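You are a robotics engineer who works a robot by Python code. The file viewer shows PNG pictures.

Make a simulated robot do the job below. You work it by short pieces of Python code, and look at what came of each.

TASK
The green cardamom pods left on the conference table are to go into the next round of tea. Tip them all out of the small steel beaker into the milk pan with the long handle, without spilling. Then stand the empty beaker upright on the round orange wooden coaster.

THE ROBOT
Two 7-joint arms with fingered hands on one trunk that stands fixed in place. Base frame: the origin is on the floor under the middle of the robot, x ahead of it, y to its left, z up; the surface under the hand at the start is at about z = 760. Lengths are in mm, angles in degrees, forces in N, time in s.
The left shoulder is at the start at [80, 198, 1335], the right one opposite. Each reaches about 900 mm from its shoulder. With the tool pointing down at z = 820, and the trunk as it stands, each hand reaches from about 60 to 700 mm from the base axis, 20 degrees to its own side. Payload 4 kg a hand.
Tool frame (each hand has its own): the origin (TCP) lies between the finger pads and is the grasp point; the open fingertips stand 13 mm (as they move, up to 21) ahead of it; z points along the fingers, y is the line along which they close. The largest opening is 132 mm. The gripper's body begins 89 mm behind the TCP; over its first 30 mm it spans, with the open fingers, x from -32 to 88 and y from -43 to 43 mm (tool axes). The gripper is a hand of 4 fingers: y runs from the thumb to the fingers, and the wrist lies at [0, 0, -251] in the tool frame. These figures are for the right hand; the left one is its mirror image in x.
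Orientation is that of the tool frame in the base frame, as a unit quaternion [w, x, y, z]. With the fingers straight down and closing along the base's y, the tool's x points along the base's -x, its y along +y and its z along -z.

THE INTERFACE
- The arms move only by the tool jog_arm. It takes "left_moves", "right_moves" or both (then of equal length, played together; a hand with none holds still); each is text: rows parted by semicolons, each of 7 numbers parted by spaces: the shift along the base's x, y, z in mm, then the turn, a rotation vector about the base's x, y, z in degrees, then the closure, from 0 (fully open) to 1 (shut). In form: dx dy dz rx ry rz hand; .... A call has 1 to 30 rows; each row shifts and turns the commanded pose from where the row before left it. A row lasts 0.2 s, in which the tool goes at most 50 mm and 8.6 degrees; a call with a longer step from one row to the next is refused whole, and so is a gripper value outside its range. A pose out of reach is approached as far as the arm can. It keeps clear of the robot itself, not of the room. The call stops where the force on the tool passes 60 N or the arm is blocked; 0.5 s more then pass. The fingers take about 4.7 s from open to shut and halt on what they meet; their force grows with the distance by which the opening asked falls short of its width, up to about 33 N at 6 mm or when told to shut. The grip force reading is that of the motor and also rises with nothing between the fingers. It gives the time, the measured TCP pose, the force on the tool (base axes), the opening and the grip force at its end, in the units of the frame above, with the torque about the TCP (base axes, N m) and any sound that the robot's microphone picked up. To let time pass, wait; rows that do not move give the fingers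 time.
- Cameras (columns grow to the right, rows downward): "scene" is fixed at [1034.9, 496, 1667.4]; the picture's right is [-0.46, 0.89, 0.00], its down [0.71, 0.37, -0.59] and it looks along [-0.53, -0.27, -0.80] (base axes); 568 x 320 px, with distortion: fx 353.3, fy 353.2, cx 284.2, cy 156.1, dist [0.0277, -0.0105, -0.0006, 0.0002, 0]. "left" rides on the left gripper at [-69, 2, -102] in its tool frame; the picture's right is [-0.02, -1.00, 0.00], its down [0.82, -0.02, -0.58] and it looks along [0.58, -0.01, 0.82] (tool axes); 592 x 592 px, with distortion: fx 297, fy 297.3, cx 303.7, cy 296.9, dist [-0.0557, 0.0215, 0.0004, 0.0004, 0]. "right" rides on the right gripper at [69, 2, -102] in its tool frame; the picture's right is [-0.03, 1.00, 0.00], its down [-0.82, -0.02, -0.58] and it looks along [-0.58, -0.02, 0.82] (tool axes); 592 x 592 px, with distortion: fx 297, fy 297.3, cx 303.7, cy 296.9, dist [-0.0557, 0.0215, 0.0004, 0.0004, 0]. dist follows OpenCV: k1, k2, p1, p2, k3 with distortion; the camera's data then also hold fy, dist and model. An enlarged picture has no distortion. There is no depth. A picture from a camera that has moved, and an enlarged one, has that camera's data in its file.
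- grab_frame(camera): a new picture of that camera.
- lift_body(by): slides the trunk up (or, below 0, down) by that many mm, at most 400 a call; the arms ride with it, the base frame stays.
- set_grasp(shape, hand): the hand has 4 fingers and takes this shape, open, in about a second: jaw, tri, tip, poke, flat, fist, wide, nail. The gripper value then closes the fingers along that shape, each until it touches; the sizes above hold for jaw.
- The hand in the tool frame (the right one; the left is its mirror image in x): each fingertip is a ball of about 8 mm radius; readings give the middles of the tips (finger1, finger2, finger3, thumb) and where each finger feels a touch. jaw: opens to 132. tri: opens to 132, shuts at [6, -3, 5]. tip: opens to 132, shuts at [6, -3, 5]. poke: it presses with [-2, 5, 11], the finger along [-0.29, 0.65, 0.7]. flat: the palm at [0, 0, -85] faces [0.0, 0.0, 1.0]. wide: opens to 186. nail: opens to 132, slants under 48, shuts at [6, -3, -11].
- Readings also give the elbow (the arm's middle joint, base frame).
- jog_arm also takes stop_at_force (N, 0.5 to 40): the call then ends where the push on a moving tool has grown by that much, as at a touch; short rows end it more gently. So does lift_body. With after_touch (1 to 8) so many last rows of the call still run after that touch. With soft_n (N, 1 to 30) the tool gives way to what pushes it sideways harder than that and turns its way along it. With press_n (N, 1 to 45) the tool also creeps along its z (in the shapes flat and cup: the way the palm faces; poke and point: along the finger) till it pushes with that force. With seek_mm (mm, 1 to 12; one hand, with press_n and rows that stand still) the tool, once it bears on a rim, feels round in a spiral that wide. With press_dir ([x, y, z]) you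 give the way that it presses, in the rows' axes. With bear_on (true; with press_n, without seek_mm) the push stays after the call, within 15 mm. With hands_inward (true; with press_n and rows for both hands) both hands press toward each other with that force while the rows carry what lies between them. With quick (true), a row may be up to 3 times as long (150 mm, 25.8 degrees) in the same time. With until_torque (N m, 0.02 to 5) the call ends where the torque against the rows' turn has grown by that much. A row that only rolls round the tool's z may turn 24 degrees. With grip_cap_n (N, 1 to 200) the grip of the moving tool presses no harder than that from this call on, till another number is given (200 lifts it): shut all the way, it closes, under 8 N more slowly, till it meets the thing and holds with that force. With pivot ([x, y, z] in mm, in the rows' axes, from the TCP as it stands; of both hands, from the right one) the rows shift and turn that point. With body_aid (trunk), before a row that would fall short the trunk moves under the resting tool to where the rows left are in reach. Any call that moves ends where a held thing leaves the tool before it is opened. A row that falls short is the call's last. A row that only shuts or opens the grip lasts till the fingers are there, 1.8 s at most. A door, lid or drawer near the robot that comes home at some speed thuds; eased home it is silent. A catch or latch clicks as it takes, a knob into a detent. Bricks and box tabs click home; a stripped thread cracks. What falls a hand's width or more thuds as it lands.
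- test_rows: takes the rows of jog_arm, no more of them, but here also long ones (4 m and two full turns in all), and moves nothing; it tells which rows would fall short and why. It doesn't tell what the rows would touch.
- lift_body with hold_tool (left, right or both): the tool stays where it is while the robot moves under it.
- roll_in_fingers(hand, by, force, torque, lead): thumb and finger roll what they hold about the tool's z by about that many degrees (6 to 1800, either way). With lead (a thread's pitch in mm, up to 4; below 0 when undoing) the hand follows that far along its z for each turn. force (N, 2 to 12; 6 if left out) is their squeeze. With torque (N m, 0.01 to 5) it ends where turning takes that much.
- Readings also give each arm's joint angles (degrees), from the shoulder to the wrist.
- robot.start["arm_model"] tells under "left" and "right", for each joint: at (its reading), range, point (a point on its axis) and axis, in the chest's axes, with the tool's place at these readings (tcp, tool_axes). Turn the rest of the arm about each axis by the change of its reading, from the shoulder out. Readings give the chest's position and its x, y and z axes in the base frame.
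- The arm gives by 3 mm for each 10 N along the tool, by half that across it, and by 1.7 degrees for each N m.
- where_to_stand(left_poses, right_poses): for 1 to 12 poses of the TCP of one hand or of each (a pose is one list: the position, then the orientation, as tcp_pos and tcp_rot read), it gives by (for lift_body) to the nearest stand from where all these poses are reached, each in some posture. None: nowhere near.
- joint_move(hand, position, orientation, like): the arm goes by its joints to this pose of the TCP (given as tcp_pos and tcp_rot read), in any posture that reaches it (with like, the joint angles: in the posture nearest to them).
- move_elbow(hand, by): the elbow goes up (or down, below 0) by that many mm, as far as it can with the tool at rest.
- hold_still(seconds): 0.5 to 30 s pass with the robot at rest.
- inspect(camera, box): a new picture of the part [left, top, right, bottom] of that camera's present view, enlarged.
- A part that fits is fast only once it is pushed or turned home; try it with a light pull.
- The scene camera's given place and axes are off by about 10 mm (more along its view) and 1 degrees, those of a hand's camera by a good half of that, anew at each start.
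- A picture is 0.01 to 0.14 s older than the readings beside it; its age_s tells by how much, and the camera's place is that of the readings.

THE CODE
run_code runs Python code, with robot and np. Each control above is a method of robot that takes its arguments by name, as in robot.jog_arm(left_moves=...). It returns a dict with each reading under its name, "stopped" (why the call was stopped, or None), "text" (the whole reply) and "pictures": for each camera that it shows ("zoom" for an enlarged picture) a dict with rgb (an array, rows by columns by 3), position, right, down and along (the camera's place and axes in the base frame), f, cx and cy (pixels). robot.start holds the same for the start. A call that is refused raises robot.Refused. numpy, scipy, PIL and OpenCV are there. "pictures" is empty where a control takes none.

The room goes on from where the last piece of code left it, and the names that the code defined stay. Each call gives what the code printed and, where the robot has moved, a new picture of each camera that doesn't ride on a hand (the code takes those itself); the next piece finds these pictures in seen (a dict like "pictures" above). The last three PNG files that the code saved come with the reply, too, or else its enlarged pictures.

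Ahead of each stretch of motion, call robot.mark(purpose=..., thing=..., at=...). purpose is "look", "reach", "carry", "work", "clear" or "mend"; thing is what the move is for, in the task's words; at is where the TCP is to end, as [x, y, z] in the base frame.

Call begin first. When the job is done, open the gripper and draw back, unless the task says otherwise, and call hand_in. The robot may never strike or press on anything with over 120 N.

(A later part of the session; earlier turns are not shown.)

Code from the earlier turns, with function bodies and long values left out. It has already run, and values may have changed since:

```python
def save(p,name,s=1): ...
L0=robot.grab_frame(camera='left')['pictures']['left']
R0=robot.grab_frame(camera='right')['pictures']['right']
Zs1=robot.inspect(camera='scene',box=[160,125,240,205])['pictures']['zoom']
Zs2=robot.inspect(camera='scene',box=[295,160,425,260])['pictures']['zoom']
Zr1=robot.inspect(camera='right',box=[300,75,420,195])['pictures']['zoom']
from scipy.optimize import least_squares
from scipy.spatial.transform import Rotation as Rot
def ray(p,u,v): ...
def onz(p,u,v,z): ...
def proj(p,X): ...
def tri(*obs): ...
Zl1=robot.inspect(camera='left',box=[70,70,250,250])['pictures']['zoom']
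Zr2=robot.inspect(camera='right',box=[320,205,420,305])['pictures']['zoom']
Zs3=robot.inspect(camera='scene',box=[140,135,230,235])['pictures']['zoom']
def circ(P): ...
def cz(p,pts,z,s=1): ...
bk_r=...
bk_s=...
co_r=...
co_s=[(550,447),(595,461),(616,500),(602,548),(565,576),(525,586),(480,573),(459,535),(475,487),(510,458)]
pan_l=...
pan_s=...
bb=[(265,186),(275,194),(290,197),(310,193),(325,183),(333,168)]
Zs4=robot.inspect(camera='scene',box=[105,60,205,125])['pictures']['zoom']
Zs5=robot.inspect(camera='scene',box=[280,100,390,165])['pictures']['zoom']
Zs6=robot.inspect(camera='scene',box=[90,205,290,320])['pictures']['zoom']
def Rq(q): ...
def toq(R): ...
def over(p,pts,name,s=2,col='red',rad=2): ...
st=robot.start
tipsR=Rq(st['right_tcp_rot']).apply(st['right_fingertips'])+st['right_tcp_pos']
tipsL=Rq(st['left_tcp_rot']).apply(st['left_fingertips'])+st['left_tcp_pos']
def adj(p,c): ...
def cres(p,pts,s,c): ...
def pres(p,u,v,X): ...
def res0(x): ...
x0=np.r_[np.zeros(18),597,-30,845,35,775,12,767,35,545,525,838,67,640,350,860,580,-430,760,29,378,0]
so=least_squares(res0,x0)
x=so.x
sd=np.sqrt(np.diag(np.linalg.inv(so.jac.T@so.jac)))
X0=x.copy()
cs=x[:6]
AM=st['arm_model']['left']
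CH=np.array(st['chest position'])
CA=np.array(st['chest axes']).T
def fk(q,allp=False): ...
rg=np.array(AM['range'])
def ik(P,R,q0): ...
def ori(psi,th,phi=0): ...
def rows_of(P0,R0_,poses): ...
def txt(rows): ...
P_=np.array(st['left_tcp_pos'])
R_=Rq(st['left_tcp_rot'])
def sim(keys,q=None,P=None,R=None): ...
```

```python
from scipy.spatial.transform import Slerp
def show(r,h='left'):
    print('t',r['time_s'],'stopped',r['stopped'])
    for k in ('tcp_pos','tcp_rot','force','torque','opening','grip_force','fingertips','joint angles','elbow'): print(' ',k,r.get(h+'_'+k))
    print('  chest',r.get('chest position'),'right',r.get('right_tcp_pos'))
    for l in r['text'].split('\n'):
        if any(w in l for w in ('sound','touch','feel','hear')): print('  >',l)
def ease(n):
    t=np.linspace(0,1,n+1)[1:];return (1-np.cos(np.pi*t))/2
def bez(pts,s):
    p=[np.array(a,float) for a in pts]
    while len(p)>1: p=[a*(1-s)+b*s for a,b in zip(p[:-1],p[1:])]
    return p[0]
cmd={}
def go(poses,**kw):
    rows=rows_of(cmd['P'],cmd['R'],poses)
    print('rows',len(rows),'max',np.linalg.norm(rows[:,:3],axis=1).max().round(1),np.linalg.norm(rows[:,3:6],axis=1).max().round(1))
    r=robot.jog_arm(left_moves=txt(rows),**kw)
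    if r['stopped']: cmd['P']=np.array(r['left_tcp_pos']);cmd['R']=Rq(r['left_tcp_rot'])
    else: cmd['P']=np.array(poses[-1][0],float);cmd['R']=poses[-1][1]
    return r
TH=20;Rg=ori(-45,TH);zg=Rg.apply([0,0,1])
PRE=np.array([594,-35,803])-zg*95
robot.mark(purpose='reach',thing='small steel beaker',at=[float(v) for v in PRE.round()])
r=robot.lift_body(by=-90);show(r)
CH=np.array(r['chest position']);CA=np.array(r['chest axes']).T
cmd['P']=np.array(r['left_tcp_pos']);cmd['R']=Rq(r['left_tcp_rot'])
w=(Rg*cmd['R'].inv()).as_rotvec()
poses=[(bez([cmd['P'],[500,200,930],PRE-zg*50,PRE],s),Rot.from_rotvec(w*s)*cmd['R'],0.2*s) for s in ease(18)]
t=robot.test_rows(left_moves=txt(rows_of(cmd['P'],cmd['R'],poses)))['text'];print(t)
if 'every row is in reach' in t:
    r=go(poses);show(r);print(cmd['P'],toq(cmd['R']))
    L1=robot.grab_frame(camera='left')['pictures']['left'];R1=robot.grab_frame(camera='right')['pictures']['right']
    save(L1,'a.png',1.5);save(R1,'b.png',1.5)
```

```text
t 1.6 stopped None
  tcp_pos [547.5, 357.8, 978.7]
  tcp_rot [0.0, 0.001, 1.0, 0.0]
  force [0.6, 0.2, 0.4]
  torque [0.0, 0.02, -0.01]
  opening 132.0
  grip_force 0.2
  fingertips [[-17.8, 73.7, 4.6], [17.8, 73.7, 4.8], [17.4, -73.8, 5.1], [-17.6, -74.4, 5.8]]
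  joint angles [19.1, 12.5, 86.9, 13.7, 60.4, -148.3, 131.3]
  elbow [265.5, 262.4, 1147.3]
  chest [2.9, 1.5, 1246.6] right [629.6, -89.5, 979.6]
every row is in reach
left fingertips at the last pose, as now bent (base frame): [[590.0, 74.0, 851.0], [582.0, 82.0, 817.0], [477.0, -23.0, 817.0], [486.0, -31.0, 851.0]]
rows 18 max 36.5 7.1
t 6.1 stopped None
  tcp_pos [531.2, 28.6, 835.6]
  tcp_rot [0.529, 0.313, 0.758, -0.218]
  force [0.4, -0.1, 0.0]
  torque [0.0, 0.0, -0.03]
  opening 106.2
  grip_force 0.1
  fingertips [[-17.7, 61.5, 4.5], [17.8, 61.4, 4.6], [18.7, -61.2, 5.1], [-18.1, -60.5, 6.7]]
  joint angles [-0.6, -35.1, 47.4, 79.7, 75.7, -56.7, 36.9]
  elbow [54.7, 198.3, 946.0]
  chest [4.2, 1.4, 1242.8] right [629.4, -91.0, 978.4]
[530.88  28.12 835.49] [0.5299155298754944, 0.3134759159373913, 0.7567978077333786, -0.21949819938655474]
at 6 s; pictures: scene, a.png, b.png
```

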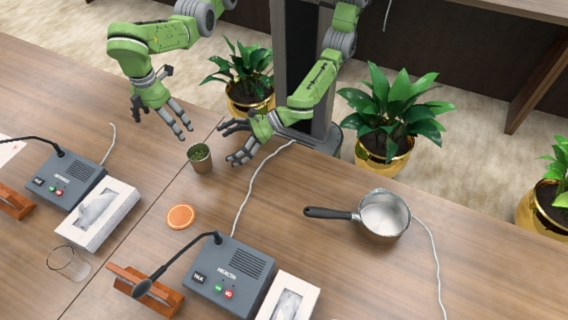

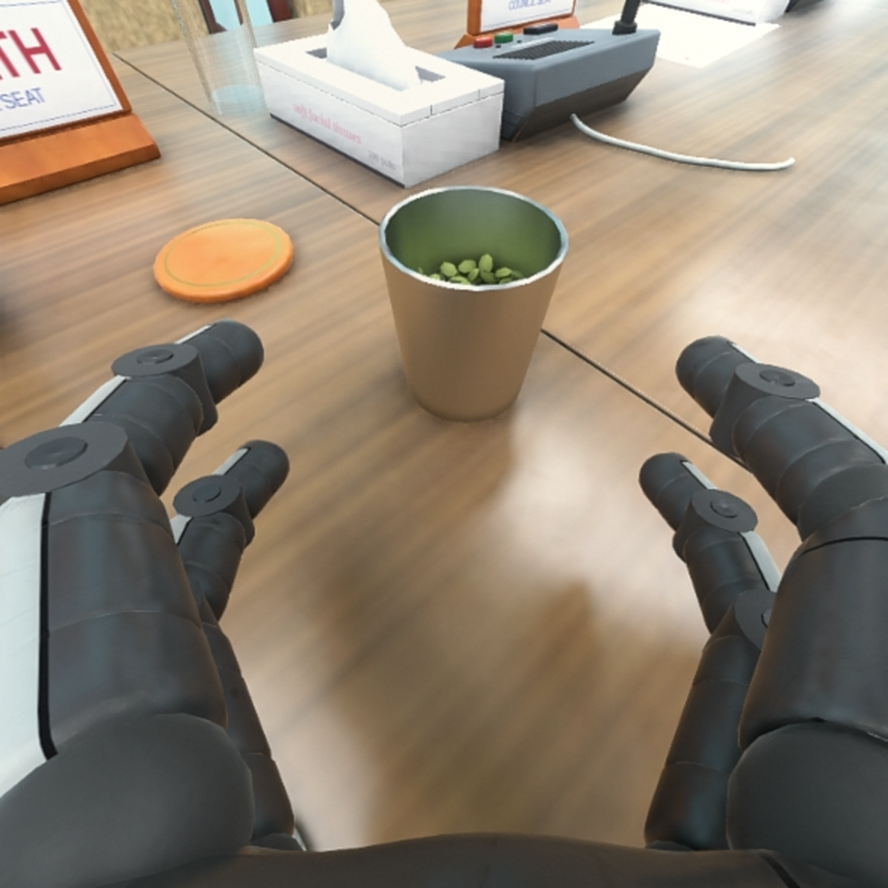

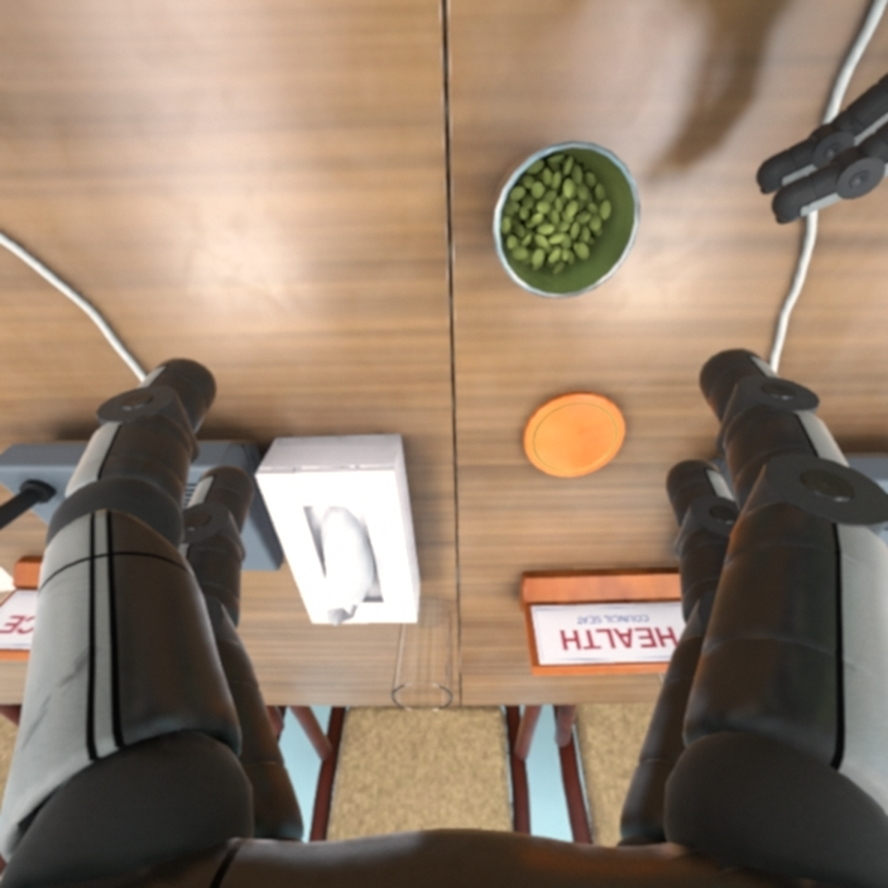

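```python
r1=r
Zl2=robot.inspect(camera='left',box=[225,110,405,290])['pictures']['zoom']
Zl3=robot.inspect(camera='left',box=[90,115,210,235])['pictures']['zoom']
Zr3=robot.inspect(camera='right',box=[320,70,580,330])['pictures']['zoom']
save(Zl2,'a.png',1.5);save(Zl3,'b.png',1.5);save(Zr3,'c.png',1.5)
```

```text
at 6 s; pictures: a.png, b.png, c.png
```

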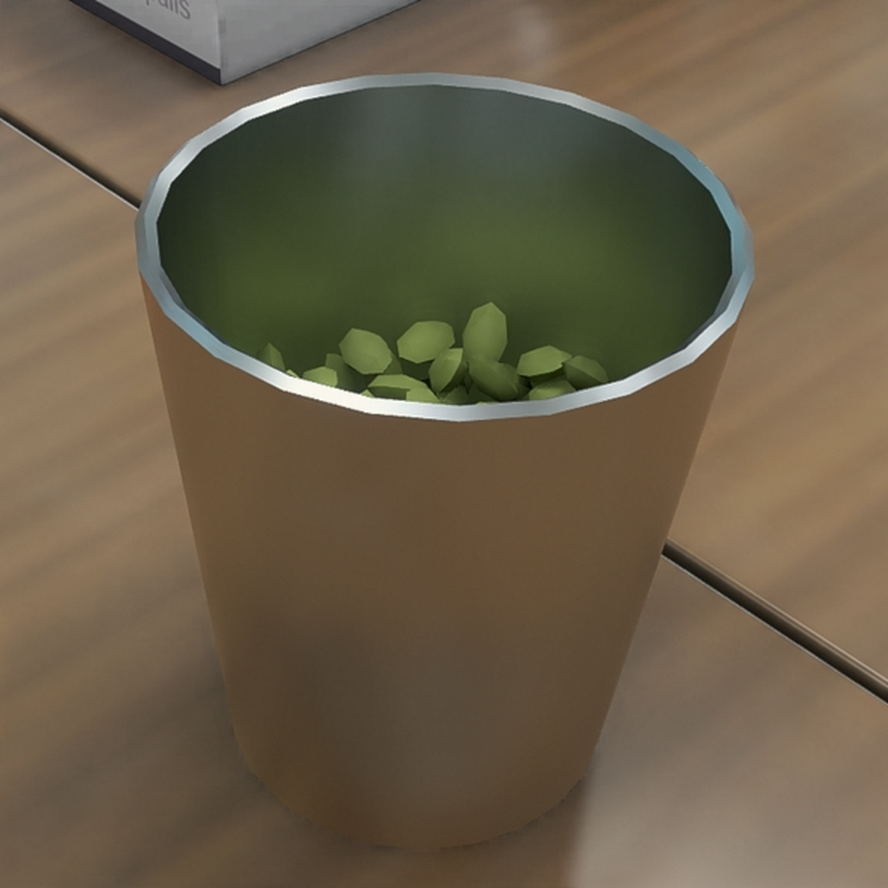

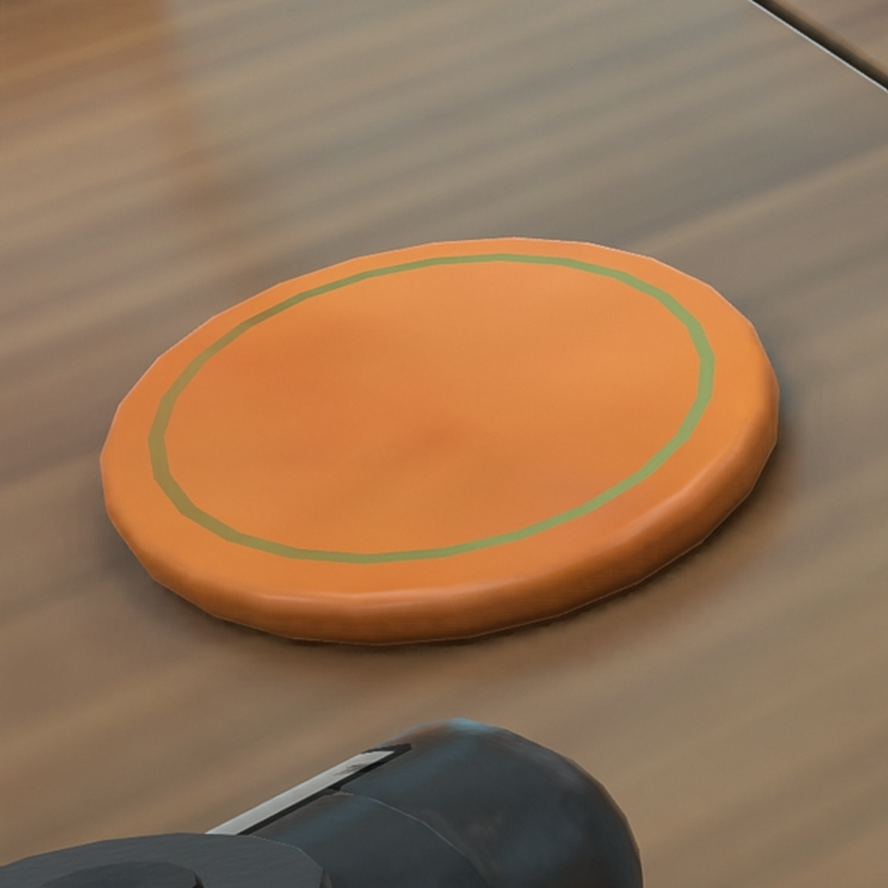

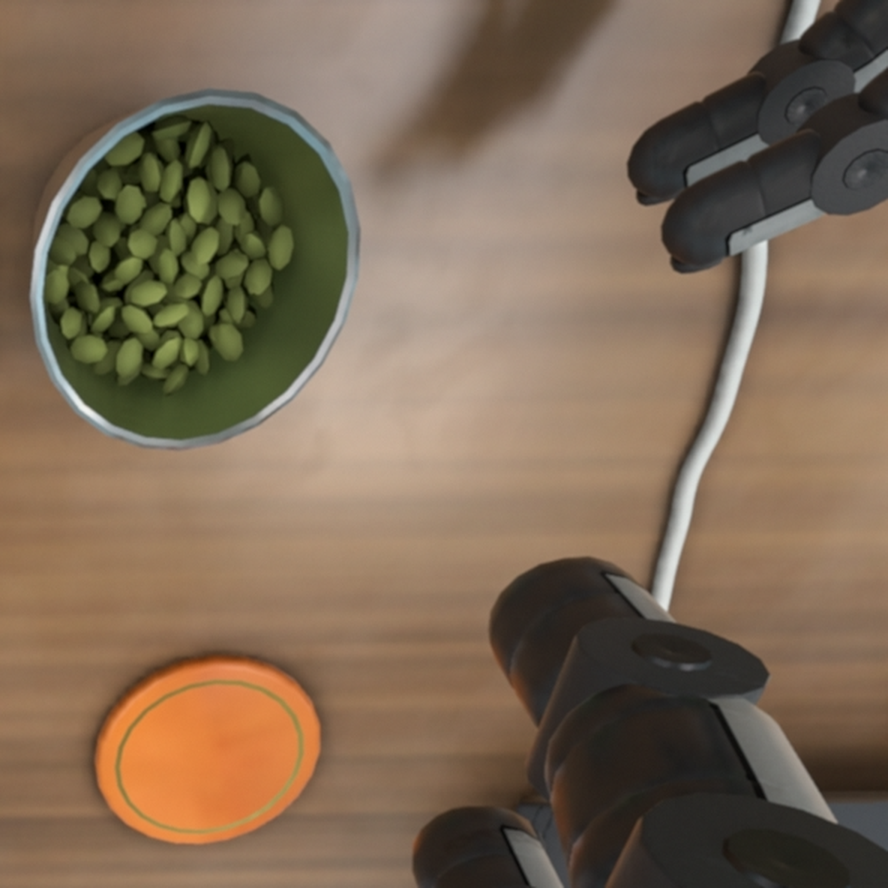

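```python
bk_l=[(135,226),(150,183),(186,143),(237,110),(298,87),(430,72),(560,89),(680,143),(722,181),(750,225),(756,272),(738,320),(697,362),(633,395),(550,415),(460,421),(368,413),(283,392),(213,358),(164,316),(139,272)]
bb_l=[(243,767),(280,810),(345,840),(425,851),(500,835),(560,803),(590,765)]
co_l=[(156,440),(168,400),(202,358),(248,323),(305,295),(430,262),(500,257),(615,274),(662,297),(695,328),(707,364),(688,435),(648,472),(590,507),(520,535),(445,553),(368,558),(295,553),(232,537),(188,510),(162,477)]
bk_r3=[(212,89),(258,94),(297,113),(329,144),(351,184),(361,240),(346,320),(296,397),(220,442),(176,449),(102,434),(48,378),(30,290),(50,205),(110,127),(168,97)]
co_r3=[(220,682),(275,697),(301,745),(283,792),(238,823),(190,831),(137,812),(118,768),(134,723),(175,693)]
tl1=Rq(r1['left_tcp_rot']).apply(r1['left_fingertips'])+r1['left_tcp_pos']
def res1(x):
    cs,cl,cr=x[:6],x[6:12],x[12:18];bk=x[18:22];co=x[22:26];zt=x[35];rb=x[36]
    r=[res0(x),cres(adj(Zl2,cl),bk_l,1.5,bk)/1,cres(adj(Zl2,cl),bb_l,1.5,[bk[0],bk[1],zt+1,rb])/1,cres(adj(Zl3,cl),co_l,1.5,co)/1.5,
       cres(adj(Zr3,cr),bk_r3,1.5,bk)/1,cres(adj(Zr3,cr),co_r3,1.5,co)/1,
       pres(adj(Zr3,cr),700/1.5,228/1.5,tl1[0])/1.5,pres(adj(Zr3,cr),663/1.5,163/1.5,tl1[1])/1.5,
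       pres(adj(L1,cl),792/1.5,161/1.5,np.array([*x[33:35],zt+3]))/3]
    return np.concatenate([np.ravel(a) for a in r])
so=least_squares(res1,X0);x=so.x;sd=np.sqrt(np.diag(np.linalg.inv(so.jac.T@so.jac)))
print(so.cost)
for n,a,b in [('cs',0,6),('cl',6,12),('cr',12,18),('bk',18,22),('co',22,26),('pan',26,30),('hh',30,33),('rest',33,39)]: print(n,x[a:b],sd[a:b])
X1=x.copy()
```

```text
19.87385639327998
cs [ -3.14   0.29 -24.47   0.09  -0.41   1.23] [3.65 3.01 2.37 0.18 0.22 0.13]
cl [-2.75  0.7   5.5  -0.23  0.06 -0.54] [1.11 1.23 1.31 0.2  0.19 0.16]
cr [-1.23 -2.4  -0.18  0.4   0.04 -0.15] [1.45 1.29 1.22 0.15 0.16 0.19]
bk [593.41 -35.61 839.82  35.91] [0.83 0.96 1.08 0.18]
co [769.93   6.53 767.68  34.82] [1.05 1.06 1.21 0.15]
pan [539.12 528.33 829.28  68.58] [1.52 1.48 1.97 0.42]
hh [637.48 345.78 856.46] [2.   1.79 5.5 ]
rest [ 581.56 -439.57  760.11   30.2   375.38   -0.06] [1.99 2.94 1.57 0.68 1.79 3.14]
at 6 s; pictures: none, as the robot has not moved
```

```python
BK=np.array([593.4,-35.6,760.]);hg=np.array([1,-1,0])/2**.5
G=BK+[0,0,39]+1.5*hg-5*zg
robot.mark(purpose='reach',thing='small steel beaker',at=[float(v) for v in G.round()])
P0=cmd['P'].copy()
poses=[(P0+(G-P0)*s,Rg,0.2+0.13*s) for s in ease(8)]+[(G,Rg,1.0),(G,Rg,1.0)]
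r=go(poses,grip_cap_n=16);show(r);print(G);print(r['text'])
L2=robot.grab_frame(camera='left')['pictures']['left']
Zr4=robot.inspect(camera='right',box=[280,10,520,250])['pictures']['zoom']
save(L2,'a.png',1.5);save(Zr4,'b.png',1.5)
```

```text
rows 10 max 17.8 0.0
t 10.5 stopped None
  tcp_pos [590.8, -33.1, 802.1]
  tcp_rot [0.531, 0.312, 0.757, -0.22]
  force [-0.6, 0.1, 0.3]
  torque [0.07, 0.05, -0.02]
  opening 56.9
  grip_force 15.8
  fingertips [[-18.2, 36.9, 5.0], [18.6, 35.4, 4.6], [18.0, -35.2, 5.7], [-18.7, -36.4, 5.1]]
  joint angles [-10.7, -18.4, 40.5, 64.9, 71.8, -43.2, 33.5]
  elbow [123.2, 189.1, 939.4]
  chest [4.5, 1.4, 1242.8] right [629.4, -91.0, 978.4]
  > left_touch: [[-18.3, 32.8, 2.7], [17.8, 29.8, 6.4], [18.2, -30.6, 6.1], [-18.3, -33.8, -2.4]]
[591.14 -33.34 800.71]
time_s: 10.5
left_tcp_pos: [590.8, -33.1, 802.1]
left_tcp_rot: [0.531, 0.312, 0.757, -0.22]
left_force: [-0.6, 0.1, 0.3]
left_mean force: [-0.33, 0.1, 0.03]
left_torque: [0.07, 0.05, -0.02]
left_opening: 56.9
left_grip_force: 15.8
left_shape: jaw
left_fingertips: [[-18.2, 36.9, 5.0], [18.6, 35.4, 4.6], [18.0, -35.2, 5.7], [-18.7, -36.4, 5.1]]
left_touch: [[-18.3, 32.8, 2.7], [17.8, 29.8, 6.4], [18.2, -30.6, 6.1], [-18.3, -33.8, -2.4]]
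left_joint angles: [-10.7, -18.4, 40.5, 64.9, 71.8, -43.2, 33.5]
left_elbow: [123.2, 189.1, 939.4]
right_tcp_pos: [629.4, -91.0, 978.4]
right_tcp_rot: [-0.001, 0.0, 1.0, -0.001]
right_force: [-0.1, 0.0, -0.2]
right_mean force: [-0.05, 0.08, 0.08]
right_torque: [0.04, 0.02, 0.0]
right_opening: 131.9
right_grip_force: 0.0
right_shape: jaw
right_fingertips: [[19.1, 74.4, 4.8], [-17.7, 74.4, 4.9], [-17.6, -73.6, 4.4], [17.8, -73.5, 5.7]]
right_joint angles: [-11.1, 36.4, 44.9, 37.0, 104.5, 165.2, 25.6]
right_elbow: [347.4, -146.2, 1120.3]
left joints allow a turn about the tool's z of: [210.0, -180.0]
trunk travel left (down, up): [-652.0, 188.0]
chest position: [4.5, 1.4, 1242.8]
chest axes: [[1.0, 0.0, -0.0025], [0.0, 1.0, -0.0002], [0.0025, 0.0002, 1.0]]
at 11 s; pictures: scene, a.png, b.png
```

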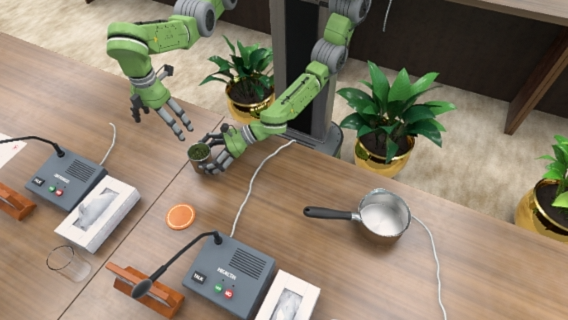

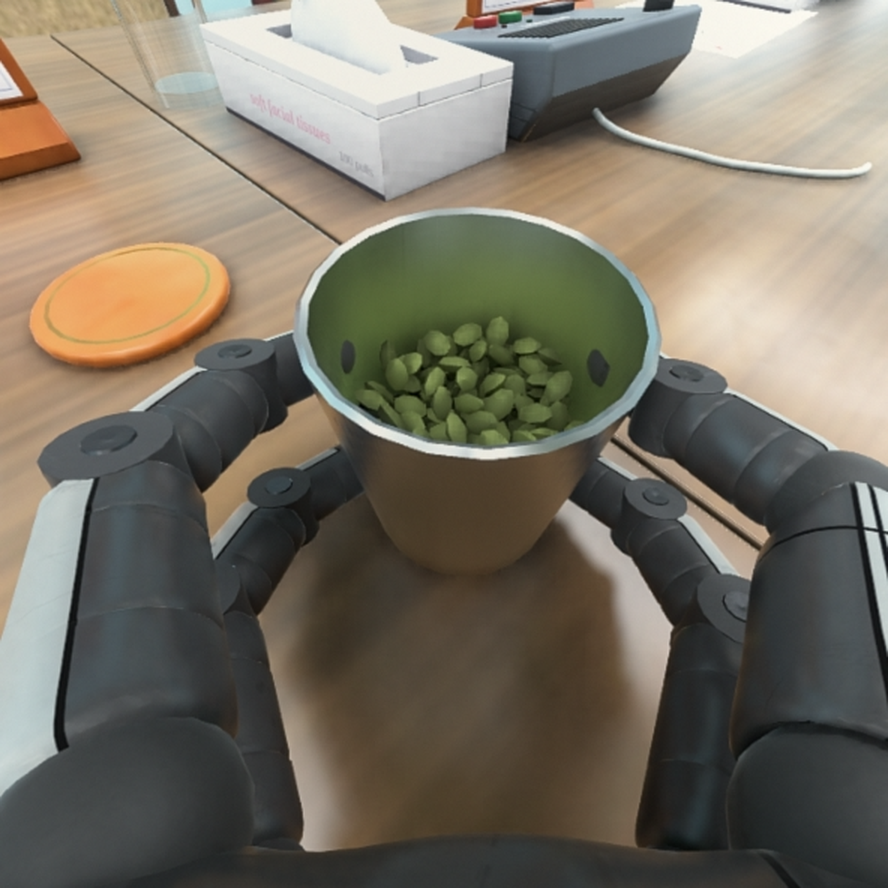

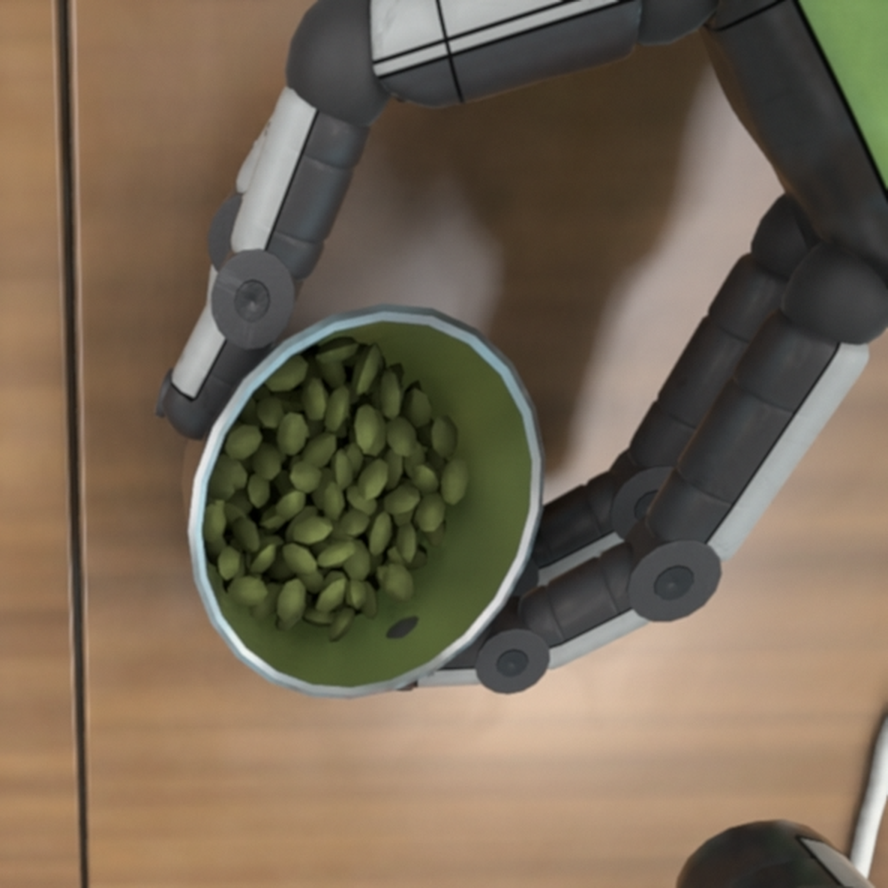

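```python
r2=r;cs,cl,cr=X1[:6],X1[6:12],X1[12:18]
Pg=np.array(r2['left_tcp_pos']);Rgm=Rq(r2['left_tcp_rot'])
for a,b in [((108,440),(673,581)),((235,351),(512,661)),((685,373),(252,299))]:
    X,e=tri((adj(L2,cl),a[0]/1.5,a[1]/1.5),(adj(Zr4,cr),b[0]/1.5,b[1]/1.5));print(Rgm.inv().apply(X-Pg),e)
rim4=[(385,305),(432,309),(476,330),(510,363),(535,408),(544,460),(533,550),(480,640),(400,691),(350,698),(266,680),(208,620),(188,528),(208,430),(275,345),(335,313)]
rimL2=[(293,325),(312,272),(380,222),(470,207),(560,222),(632,270),(661,340),(632,408),(560,449),(480,459),(400,444),(325,398)]
print(cz(adj(Zr4,cr),rim4,839.8,1.5),cz(adj(L2,cl),rimL2,839.8,1.5))
ax_t=Rgm.inv().apply([0,0,1]);base_t=Rgm.inv().apply(BK-Pg);top_t=base_t+80*ax_t
print(ax_t,base_t,top_t)
sph=[]
e1=np.cross(ax_t,[0,1,0]);e1/=np.linalg.norm(e1);e2=np.cross(ax_t,e1)
for h in np.linspace(0,80,11):
    for a in np.linspace(0,2*np.pi,24,endpoint=False): sph.append([*(base_t+h*ax_t+(30+6*h/80)*(e1*np.cos(a)+e2*np.sin(a))),0,0])
for sx in (-18,18):
  for sy in (-1,1):
    ch=np.array([[sx,sy*36,5],[sx,sy*50,-14],[sx,sy*62,-43],[sx,sy*35,-85]])
    for a,b in zip(ch[:-1],ch[1:]):
        for s in np.linspace(0,1,5): sph.append([*(a+(b-a)*s),14,1])
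for z in (-105,-130,-160,-200,-250): sph.append([0,0,z,52,2])
sph.append([-75,0,-108,24,3]);sph.append([20,-55,-75,22,4])
sph=np.array(sph);PAN=np.array([539,528,829.3])
def clear(P,R):
    W=R.apply(sph[:,:3])+P;rho=np.hypot(*(W[:,:2]-PAN[:2]).T)
    d=np.hypot(rho-66,np.maximum(W[:,2]-PAN[2],0))-3-sph[:,3];d=np.minimum(d,W[:,2]-sph[:,3]-760);i=d.argmin();return d[i],sph[i,4]
def lip(R):
    a=R.apply(ax_t);dn=np.array([0,0,-1.])+a*a[2];dn/=np.linalg.norm(dn);h=np.r_[a[:2],0];h/=np.linalg.norm(h)
    return R.apply(top_t)+35*dn,h,np.degrees(np.arccos(a[2]))
for phi,th in [(35,20),(50,20),(60,20),(70,20),(80,20),(90,20),(100,20),(110,20),(120,20),(135,20),(150,20),(165,20),(150,14),(80,28),(90,28),(100,28)]:
    R=ori(10,th,phi);l,h,t=lip(R)
    for dz in range(0,90):
        P=PAN-20*h+[0,0,dz]-l
        if clear(P,R)[0]>=11: break
    print(phi,th,round(t),dz,P,clear(P,R),h)
```

```text
[-27.64  53.43 -47.31] [0.5322789111817557, 0.5322789111816284]
[-26.4   49.08 -14.07] [0.14614389139120054, 0.14614389139116626]
[-25.4  -42.65 -16.63] [1.521249278595575, 1.5212492785958587]
[591.9 -34.3  36.3   0.3] [593.3 -34.9  35.8   0.6]
[-0.94 -0.   -0.34] [38.37  0.14 17.7 ] [-36.87  -0.    -9.49]
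35 20 33 79 [530.42 597.83 895.71] (np.float64(11.807341658111524), np.float64(0.0)) [ 0.07 -1.    0.  ]
50 20 47 70 [534.05 599.86 899.35] (np.float64(11.862425111597386), np.float64(1.0)) [ 0.02 -1.    0.  ]
60 20 56 64 [536.74 599.38 901.81] (np.float64(11.179650651864996), np.float64(1.0)) [-0.02 -1.    0.  ]
70 20 65 57 [539.53 597.46 903.02] (np.float64(11.949505792200078), np.float64(1.0)) [-0.06 -1.    0.  ]
80 20 74 47 [542.34 594.15 900.76] (np.float64(11.626708994858333), np.float64(1.0)) [-0.1  -0.99  0.  ]
90 20 83 40 [545.04 589.59 900.83] (np.float64(11.373138234656178), np.float64(1.0)) [-0.15 -0.99  0.  ]
100 20 92 36 [547.53 583.91 903.05] (np.float64(11.195450504170235), np.float64(1.0)) [-0.21 -0.98  0.  ]
110 20 101 31 [549.7  577.33 903.29] (np.float64(11.177178405380012), np.float64(1.0)) [-0.27 -0.96  0.  ]
120 20 109 25 [551.45 570.09 901.46] (np.float64(11.028511010264271), np.float64(1.0)) [-0.35 -0.94  0.  ]
135 20 121 16 [553.09 558.64 896.67] (np.float64(11.431766016235564), np.float64(1.0)) [-0.49 -0.87  0.  ]
150 20 131 6 [553.5  547.55 888.66] (np.float64(11.563474311595101), np.float64(1.0)) [-0.67 -0.74  0.  ]
165 20 138 0 [553.12 538.06 883.15] (np.float64(16.358692329009415), np.float64(1.0)) [-0.86 -0.51  0.  ]
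150 14 135 10 [549.49 545.32 892.67] (np.float64(11.273694459431969), np.float64(1.0)) [-0.62 -0.78  0.  ]
80 28 72 42 [539.9  595.21 894.56] (np.float64(11.679356606658327), np.float64(1.0)) [-0.06 -1.    0.  ]
90 28 81 33 [544.28 591.06 892.41] (np.float64(11.242235123549548), np.float64(1.0)) [-0.13 -0.99  0.  ]
100 28 89 29 [548.23 585.76 894.5 ] (np.float64(11.070974732966167), np.float64(1.0)) [-0.21 -0.98  0.  ]
at 11 s; pictures: none, as the robot has not moved
```

```python
PP=np.array([530.5,598,900.])
robot.mark(purpose='carry',thing='small steel beaker',at=[float(v) for v in PP])
poses=[]
for s in ease(28):
    p=bez([G,G+[0,0,75],G+[-20,40,125],[530,250,930],[520,500,925],PP],s)
    u=np.clip((s-0.7)/0.3,0,1)
    poses.append((p,ori(-45+55*np.clip((p[1]-G[1])/(PP[1]-G[1]),0,1),20,30*u*u),1.0))
print(min(clear(p,R)[0] for p,R,g in poses[8:]))
print([p.round() for p,R,g in poses[:12]])
rows=rows_of(cmd['P'],cmd['R'],poses);print(np.linalg.norm(rows[:,:3],axis=1))
```

```text
16.46041822207146
[array([591., -33., 802.]), array([591., -33., 805.]), array([591., -33., 811.]), array([591., -32., 819.]), array([590., -30., 828.]), array([589., -27., 838.]), array([587., -20., 850.]), array([584., -10., 861.]), array([581.,   4., 873.]), array([576.,  25., 884.]), array([571.,  52., 894.]), array([565.,  85., 902.])]
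[ 1.18  3.49  5.67  7.66  9.46 11.18 13.08 15.59 19.07 23.67 29.18 35.15 41.   46.1  49.91 52.   52.16 50.37 46.85 41.96 36.18 30.   23.88 18.18
 13.12  8.75  4.98  1.61]
at 11 s; pictures: none, as the robot has not moved
```

```python
def arcpath(ctrl,n):
    S=np.linspace(0,1,400);Q=np.array([bez(ctrl,s) for s in S]);L=np.r_[0,np.cumsum(np.linalg.norm(np.diff(Q,axis=0),axis=1))]
    return [(e,bez(ctrl,np.interp(e*L[-1],L,S))) for e in ease(n)]
poses=[]
for s,p in arcpath([G,G+[0,0,75],G+[-20,40,125],[530,250,930],[520,500,925],PP],28):
    u=np.clip((s-0.75)/0.25,0,1)
    poses.append((p,ori(-45+55*np.clip((p[1]-G[1])/(PP[1]-G[1]),0,1),20,30*u*u),1.0))
t=robot.test_rows(left_moves=txt(rows_of(cmd['P'],cmd['R'],poses)))['text'];print(t)
if 'every row is in reach' in t:
    r=go(poses);show(r);r3=r
    L3=robot.grab_frame(camera='left')['pictures']['left']
    Zs7=robot.inspect(camera='scene',box=[330,160,470,260])['pictures']['zoom']
    a=np.linspace(0,2*np.pi,40);ring=PAN+68.5*np.c_[np.cos(a),np.sin(a),0*a]
    rim_t=top_t+35.9*(np.outer(np.cos(a),e1)+np.outer(np.sin(a),e2))
    rimW=Rq(r['left_tcp_rot']).apply(rim_t)+r['left_tcp_pos']
    over(adj(L3,cl),np.r_[ring,rimW],'a.png',1.5,rad=1.5);over(adj(Zs7,cs),np.r_[ring,rimW],'b.png',2,rad=1.5)
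```

```text
every row is in reach
left fingertips at the last pose, as now bent (base frame): [[542.0, 624.0, 931.0], [529.0, 638.0, 901.0], [527.0, 576.0, 868.0], [541.0, 559.0, 896.0]]
rows 28 max 38.7 4.6
t 17.3 stopped None
  tcp_pos [530.6, 597.7, 900.6]
  tcp_rot [0.538, 0.139, 0.808, 0.195]
  force [-0.4, 0.1, -1.8]
  torque [-0.02, 0.04, -0.01]
  opening 56.5
  grip_force 15.7
  fingertips [[-18.2, 36.9, 5.0], [18.6, 35.4, 4.6], [18.0, -35.2, 5.7], [-18.7, -36.4, 5.1]]
  joint angles [58.9, -6.9, 44.7, 64.0, 75.3, -67.4, 18.0]
  elbow [138.7, 289.9, 961.4]
  chest [3.3, 2.4, 1238.8] right [629.9, -90.4, 978.2]
  > left_touch: [[-18.2, 31.9, 3.4], [18.0, 30.2, 6.0], [18.6, -30.7, 5.8], [-17.8, -33.7, -2.0]]
at 19 s; pictures: scene, a.png, b.png
```

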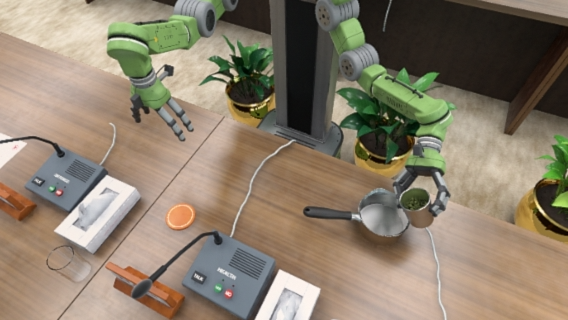

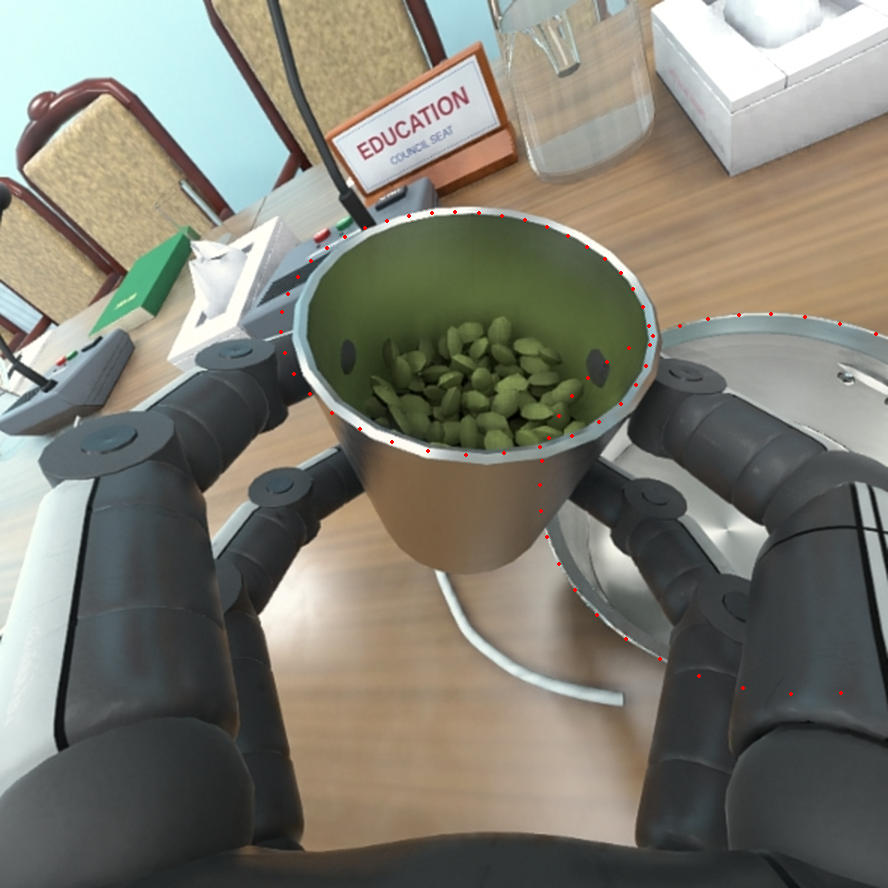

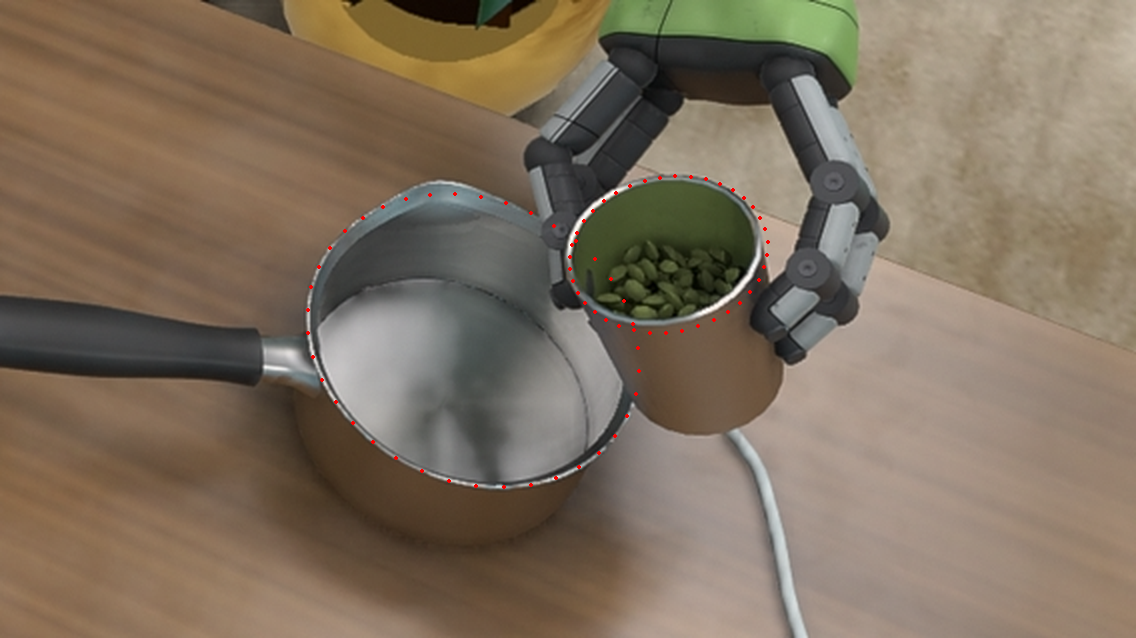

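```python
def pour_pose(phi):
    th=np.interp(phi,[120,155],[20,16])
    R=ori(10,th,phi);l,h,t=lip(R);d=np.interp(phi,[30,90,155],[21,20,13])
    P=PAN-d*h-l;P[2]=np.interp(phi,[30,70,110,120,135,155],[900,897,898,897,894,889]);return P,R,1.0
phis=list(30+np.cumsum([2,4,6,6,6,6,5,4,3.5,3]+[2.4]*20))
poses=[pour_pose(f) for f in phis]
print(phis[-1],min(clear(p,R)[0] for p,R,g in poses),[round(clear(*pour_pose(f)[:2])[0]) for f in (125,135,145,155)])
robot.mark(purpose='work',thing='tip the cardamom pods from the beaker into the milk pan',at=[float(v) for v in pour_pose(155)[0].round()])
t=robot.test_rows(left_moves=txt(rows_of(cmd['P'],cmd['R'],poses)))['text'];print(t)
if 'every row is in reach' in t:
    r=go(poses);show(r)
    L4=robot.grab_frame(camera='left')['pictures']['left']
    Zs8=robot.inspect(camera='scene',box=[330,160,470,260])['pictures']['zoom']
    save(L4,'a.png',1.5);save(Zs8,'b.png',2)
```

```text
123.50000000000006 5.659859026093049 [7, 7, 9, 13]
every row is in reach
left fingertips at the last pose, as now bent (base frame): [[568.0, 532.0, 916.0], [568.0, 563.0, 933.0], [543.0, 598.0, 878.0], [540.0, 568.0, 858.0]]
rows 30 max 2.2 6.0
t 26.2 stopped None
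  tcp_pos [550.5, 563.1, 897.5]
  tcp_rot [0.229, 0.682, 0.448, 0.53]
  force [0.9, -0.1, -1.5]
  torque [-0.02, 0.04, 0.02]
  opening 56.5
  grip_force 15.9
  fingertips [[-18.2, 36.9, 5.0], [18.6, 35.4, 4.6], [18.0, -35.2, 5.7], [-19.3, -36.8, 5.1]]
  joint angles [54.1, -4.3, 31.3, 78.1, 70.6, -65.0, -70.5]
  elbow [133.0, 273.3, 938.9]
  chest [3.2, 2.3, 1238.8] right [629.8, -90.4, 978.3]
  > left_touch: [[-18.3, 31.7, 3.0], [17.9, 30.0, 6.2], [17.4, -30.3, 6.4], [-18.5, -34.0, -1.8]]
at 28 s; pictures: scene, a.png, b.png
```

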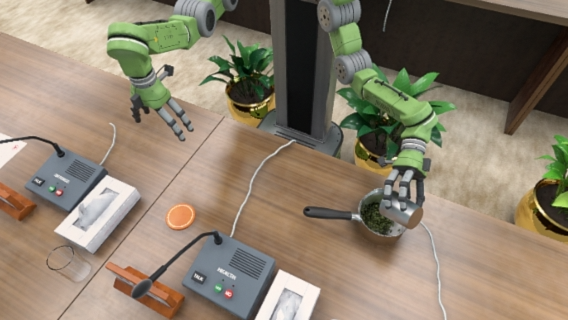

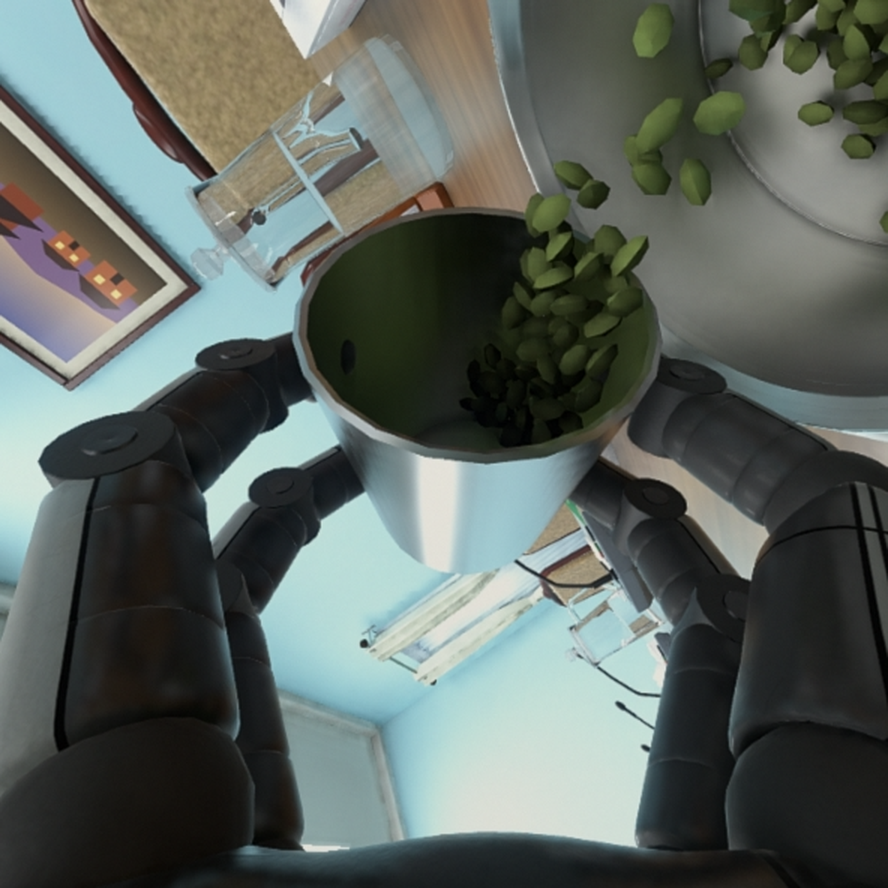

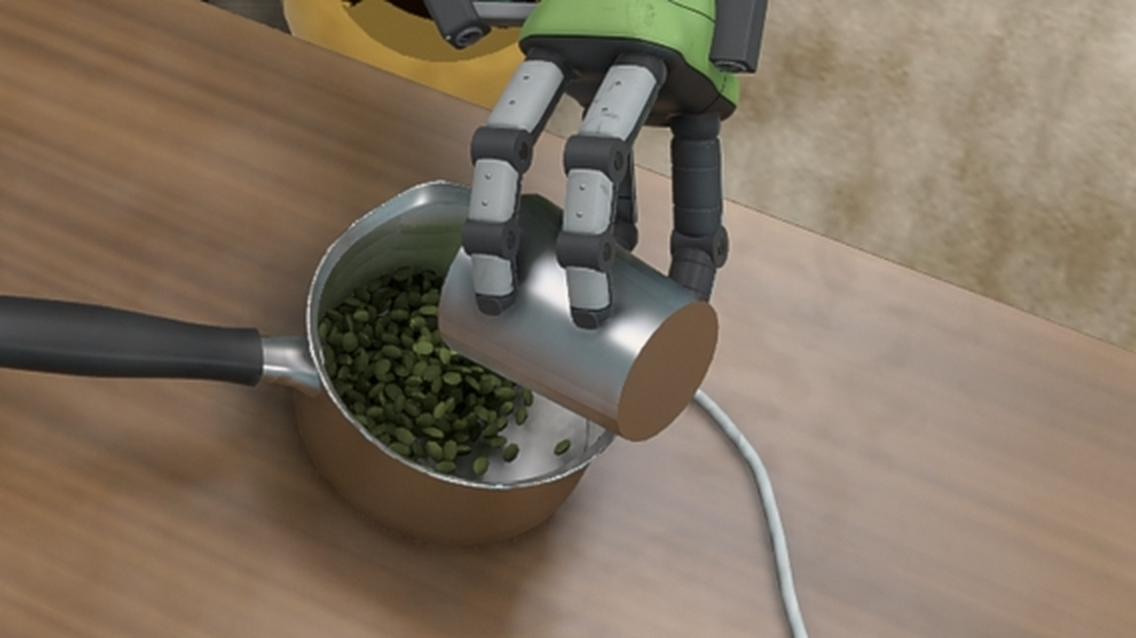

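```python
poses=[pour_pose(123.5+(152-123.5)*s) for s in ease(12)];poses+=[poses[-1]]*3
t=robot.test_rows(left_moves=txt(rows_of(cmd['P'],cmd['R'],poses)))['text'];print(t)
if 'every row is in reach' in t:
    r=go(poses);show(r)
    L5=robot.grab_frame(camera='left')['pictures']['left']
    Zl5=robot.inspect(camera='left',box=[180,90,460,370])['pictures']['zoom']
    Zs8=robot.inspect(camera='scene',box=[300,150,480,280])['pictures']['zoom']
    save(L5,'a.png',1.5);save(Zs8,'b.png',2)
    save({'rgb':255*(Zl5['rgb']/255.)**0.5},'c.png',1.5)
```

```text
every row is in reach
left fingertips at the last pose, as now bent (base frame): [[558.0, 501.0, 891.0], [564.0, 521.0, 921.0], [544.0, 580.0, 889.0], [537.0, 563.0, 857.0]]
rows 15 max 3.4 3.7
t 32.5 stopped None
  tcp_pos [547.8, 539.8, 890.9]
  tcp_rot [0.095, 0.757, 0.26, 0.592]
  force [0.3, 0.8, -0.7]
  torque [0.0, 0.01, -0.03]
  opening 56.5
  grip_force 15.6
  fingertips [[-18.2, 36.9, 5.0], [18.6, 35.4, 4.6], [18.0, -35.2, 5.7], [-19.3, -36.8, 5.1]]
  joint angles [53.0, -6.6, 26.0, 84.3, 72.7, -60.8, -102.9]
  elbow [123.4, 253.4, 927.5]
  chest [3.2, 2.1, 1238.8] right [629.8, -90.4, 978.2]
  > left_touch: [[-17.4, 31.8, 3.5], [18.2, 30.1, 5.6], [18.8, -30.1, 5.8], [-18.0, -34.2, -2.4]]
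at 33 s; pictures: scene, a.png, b.png, c.png
```

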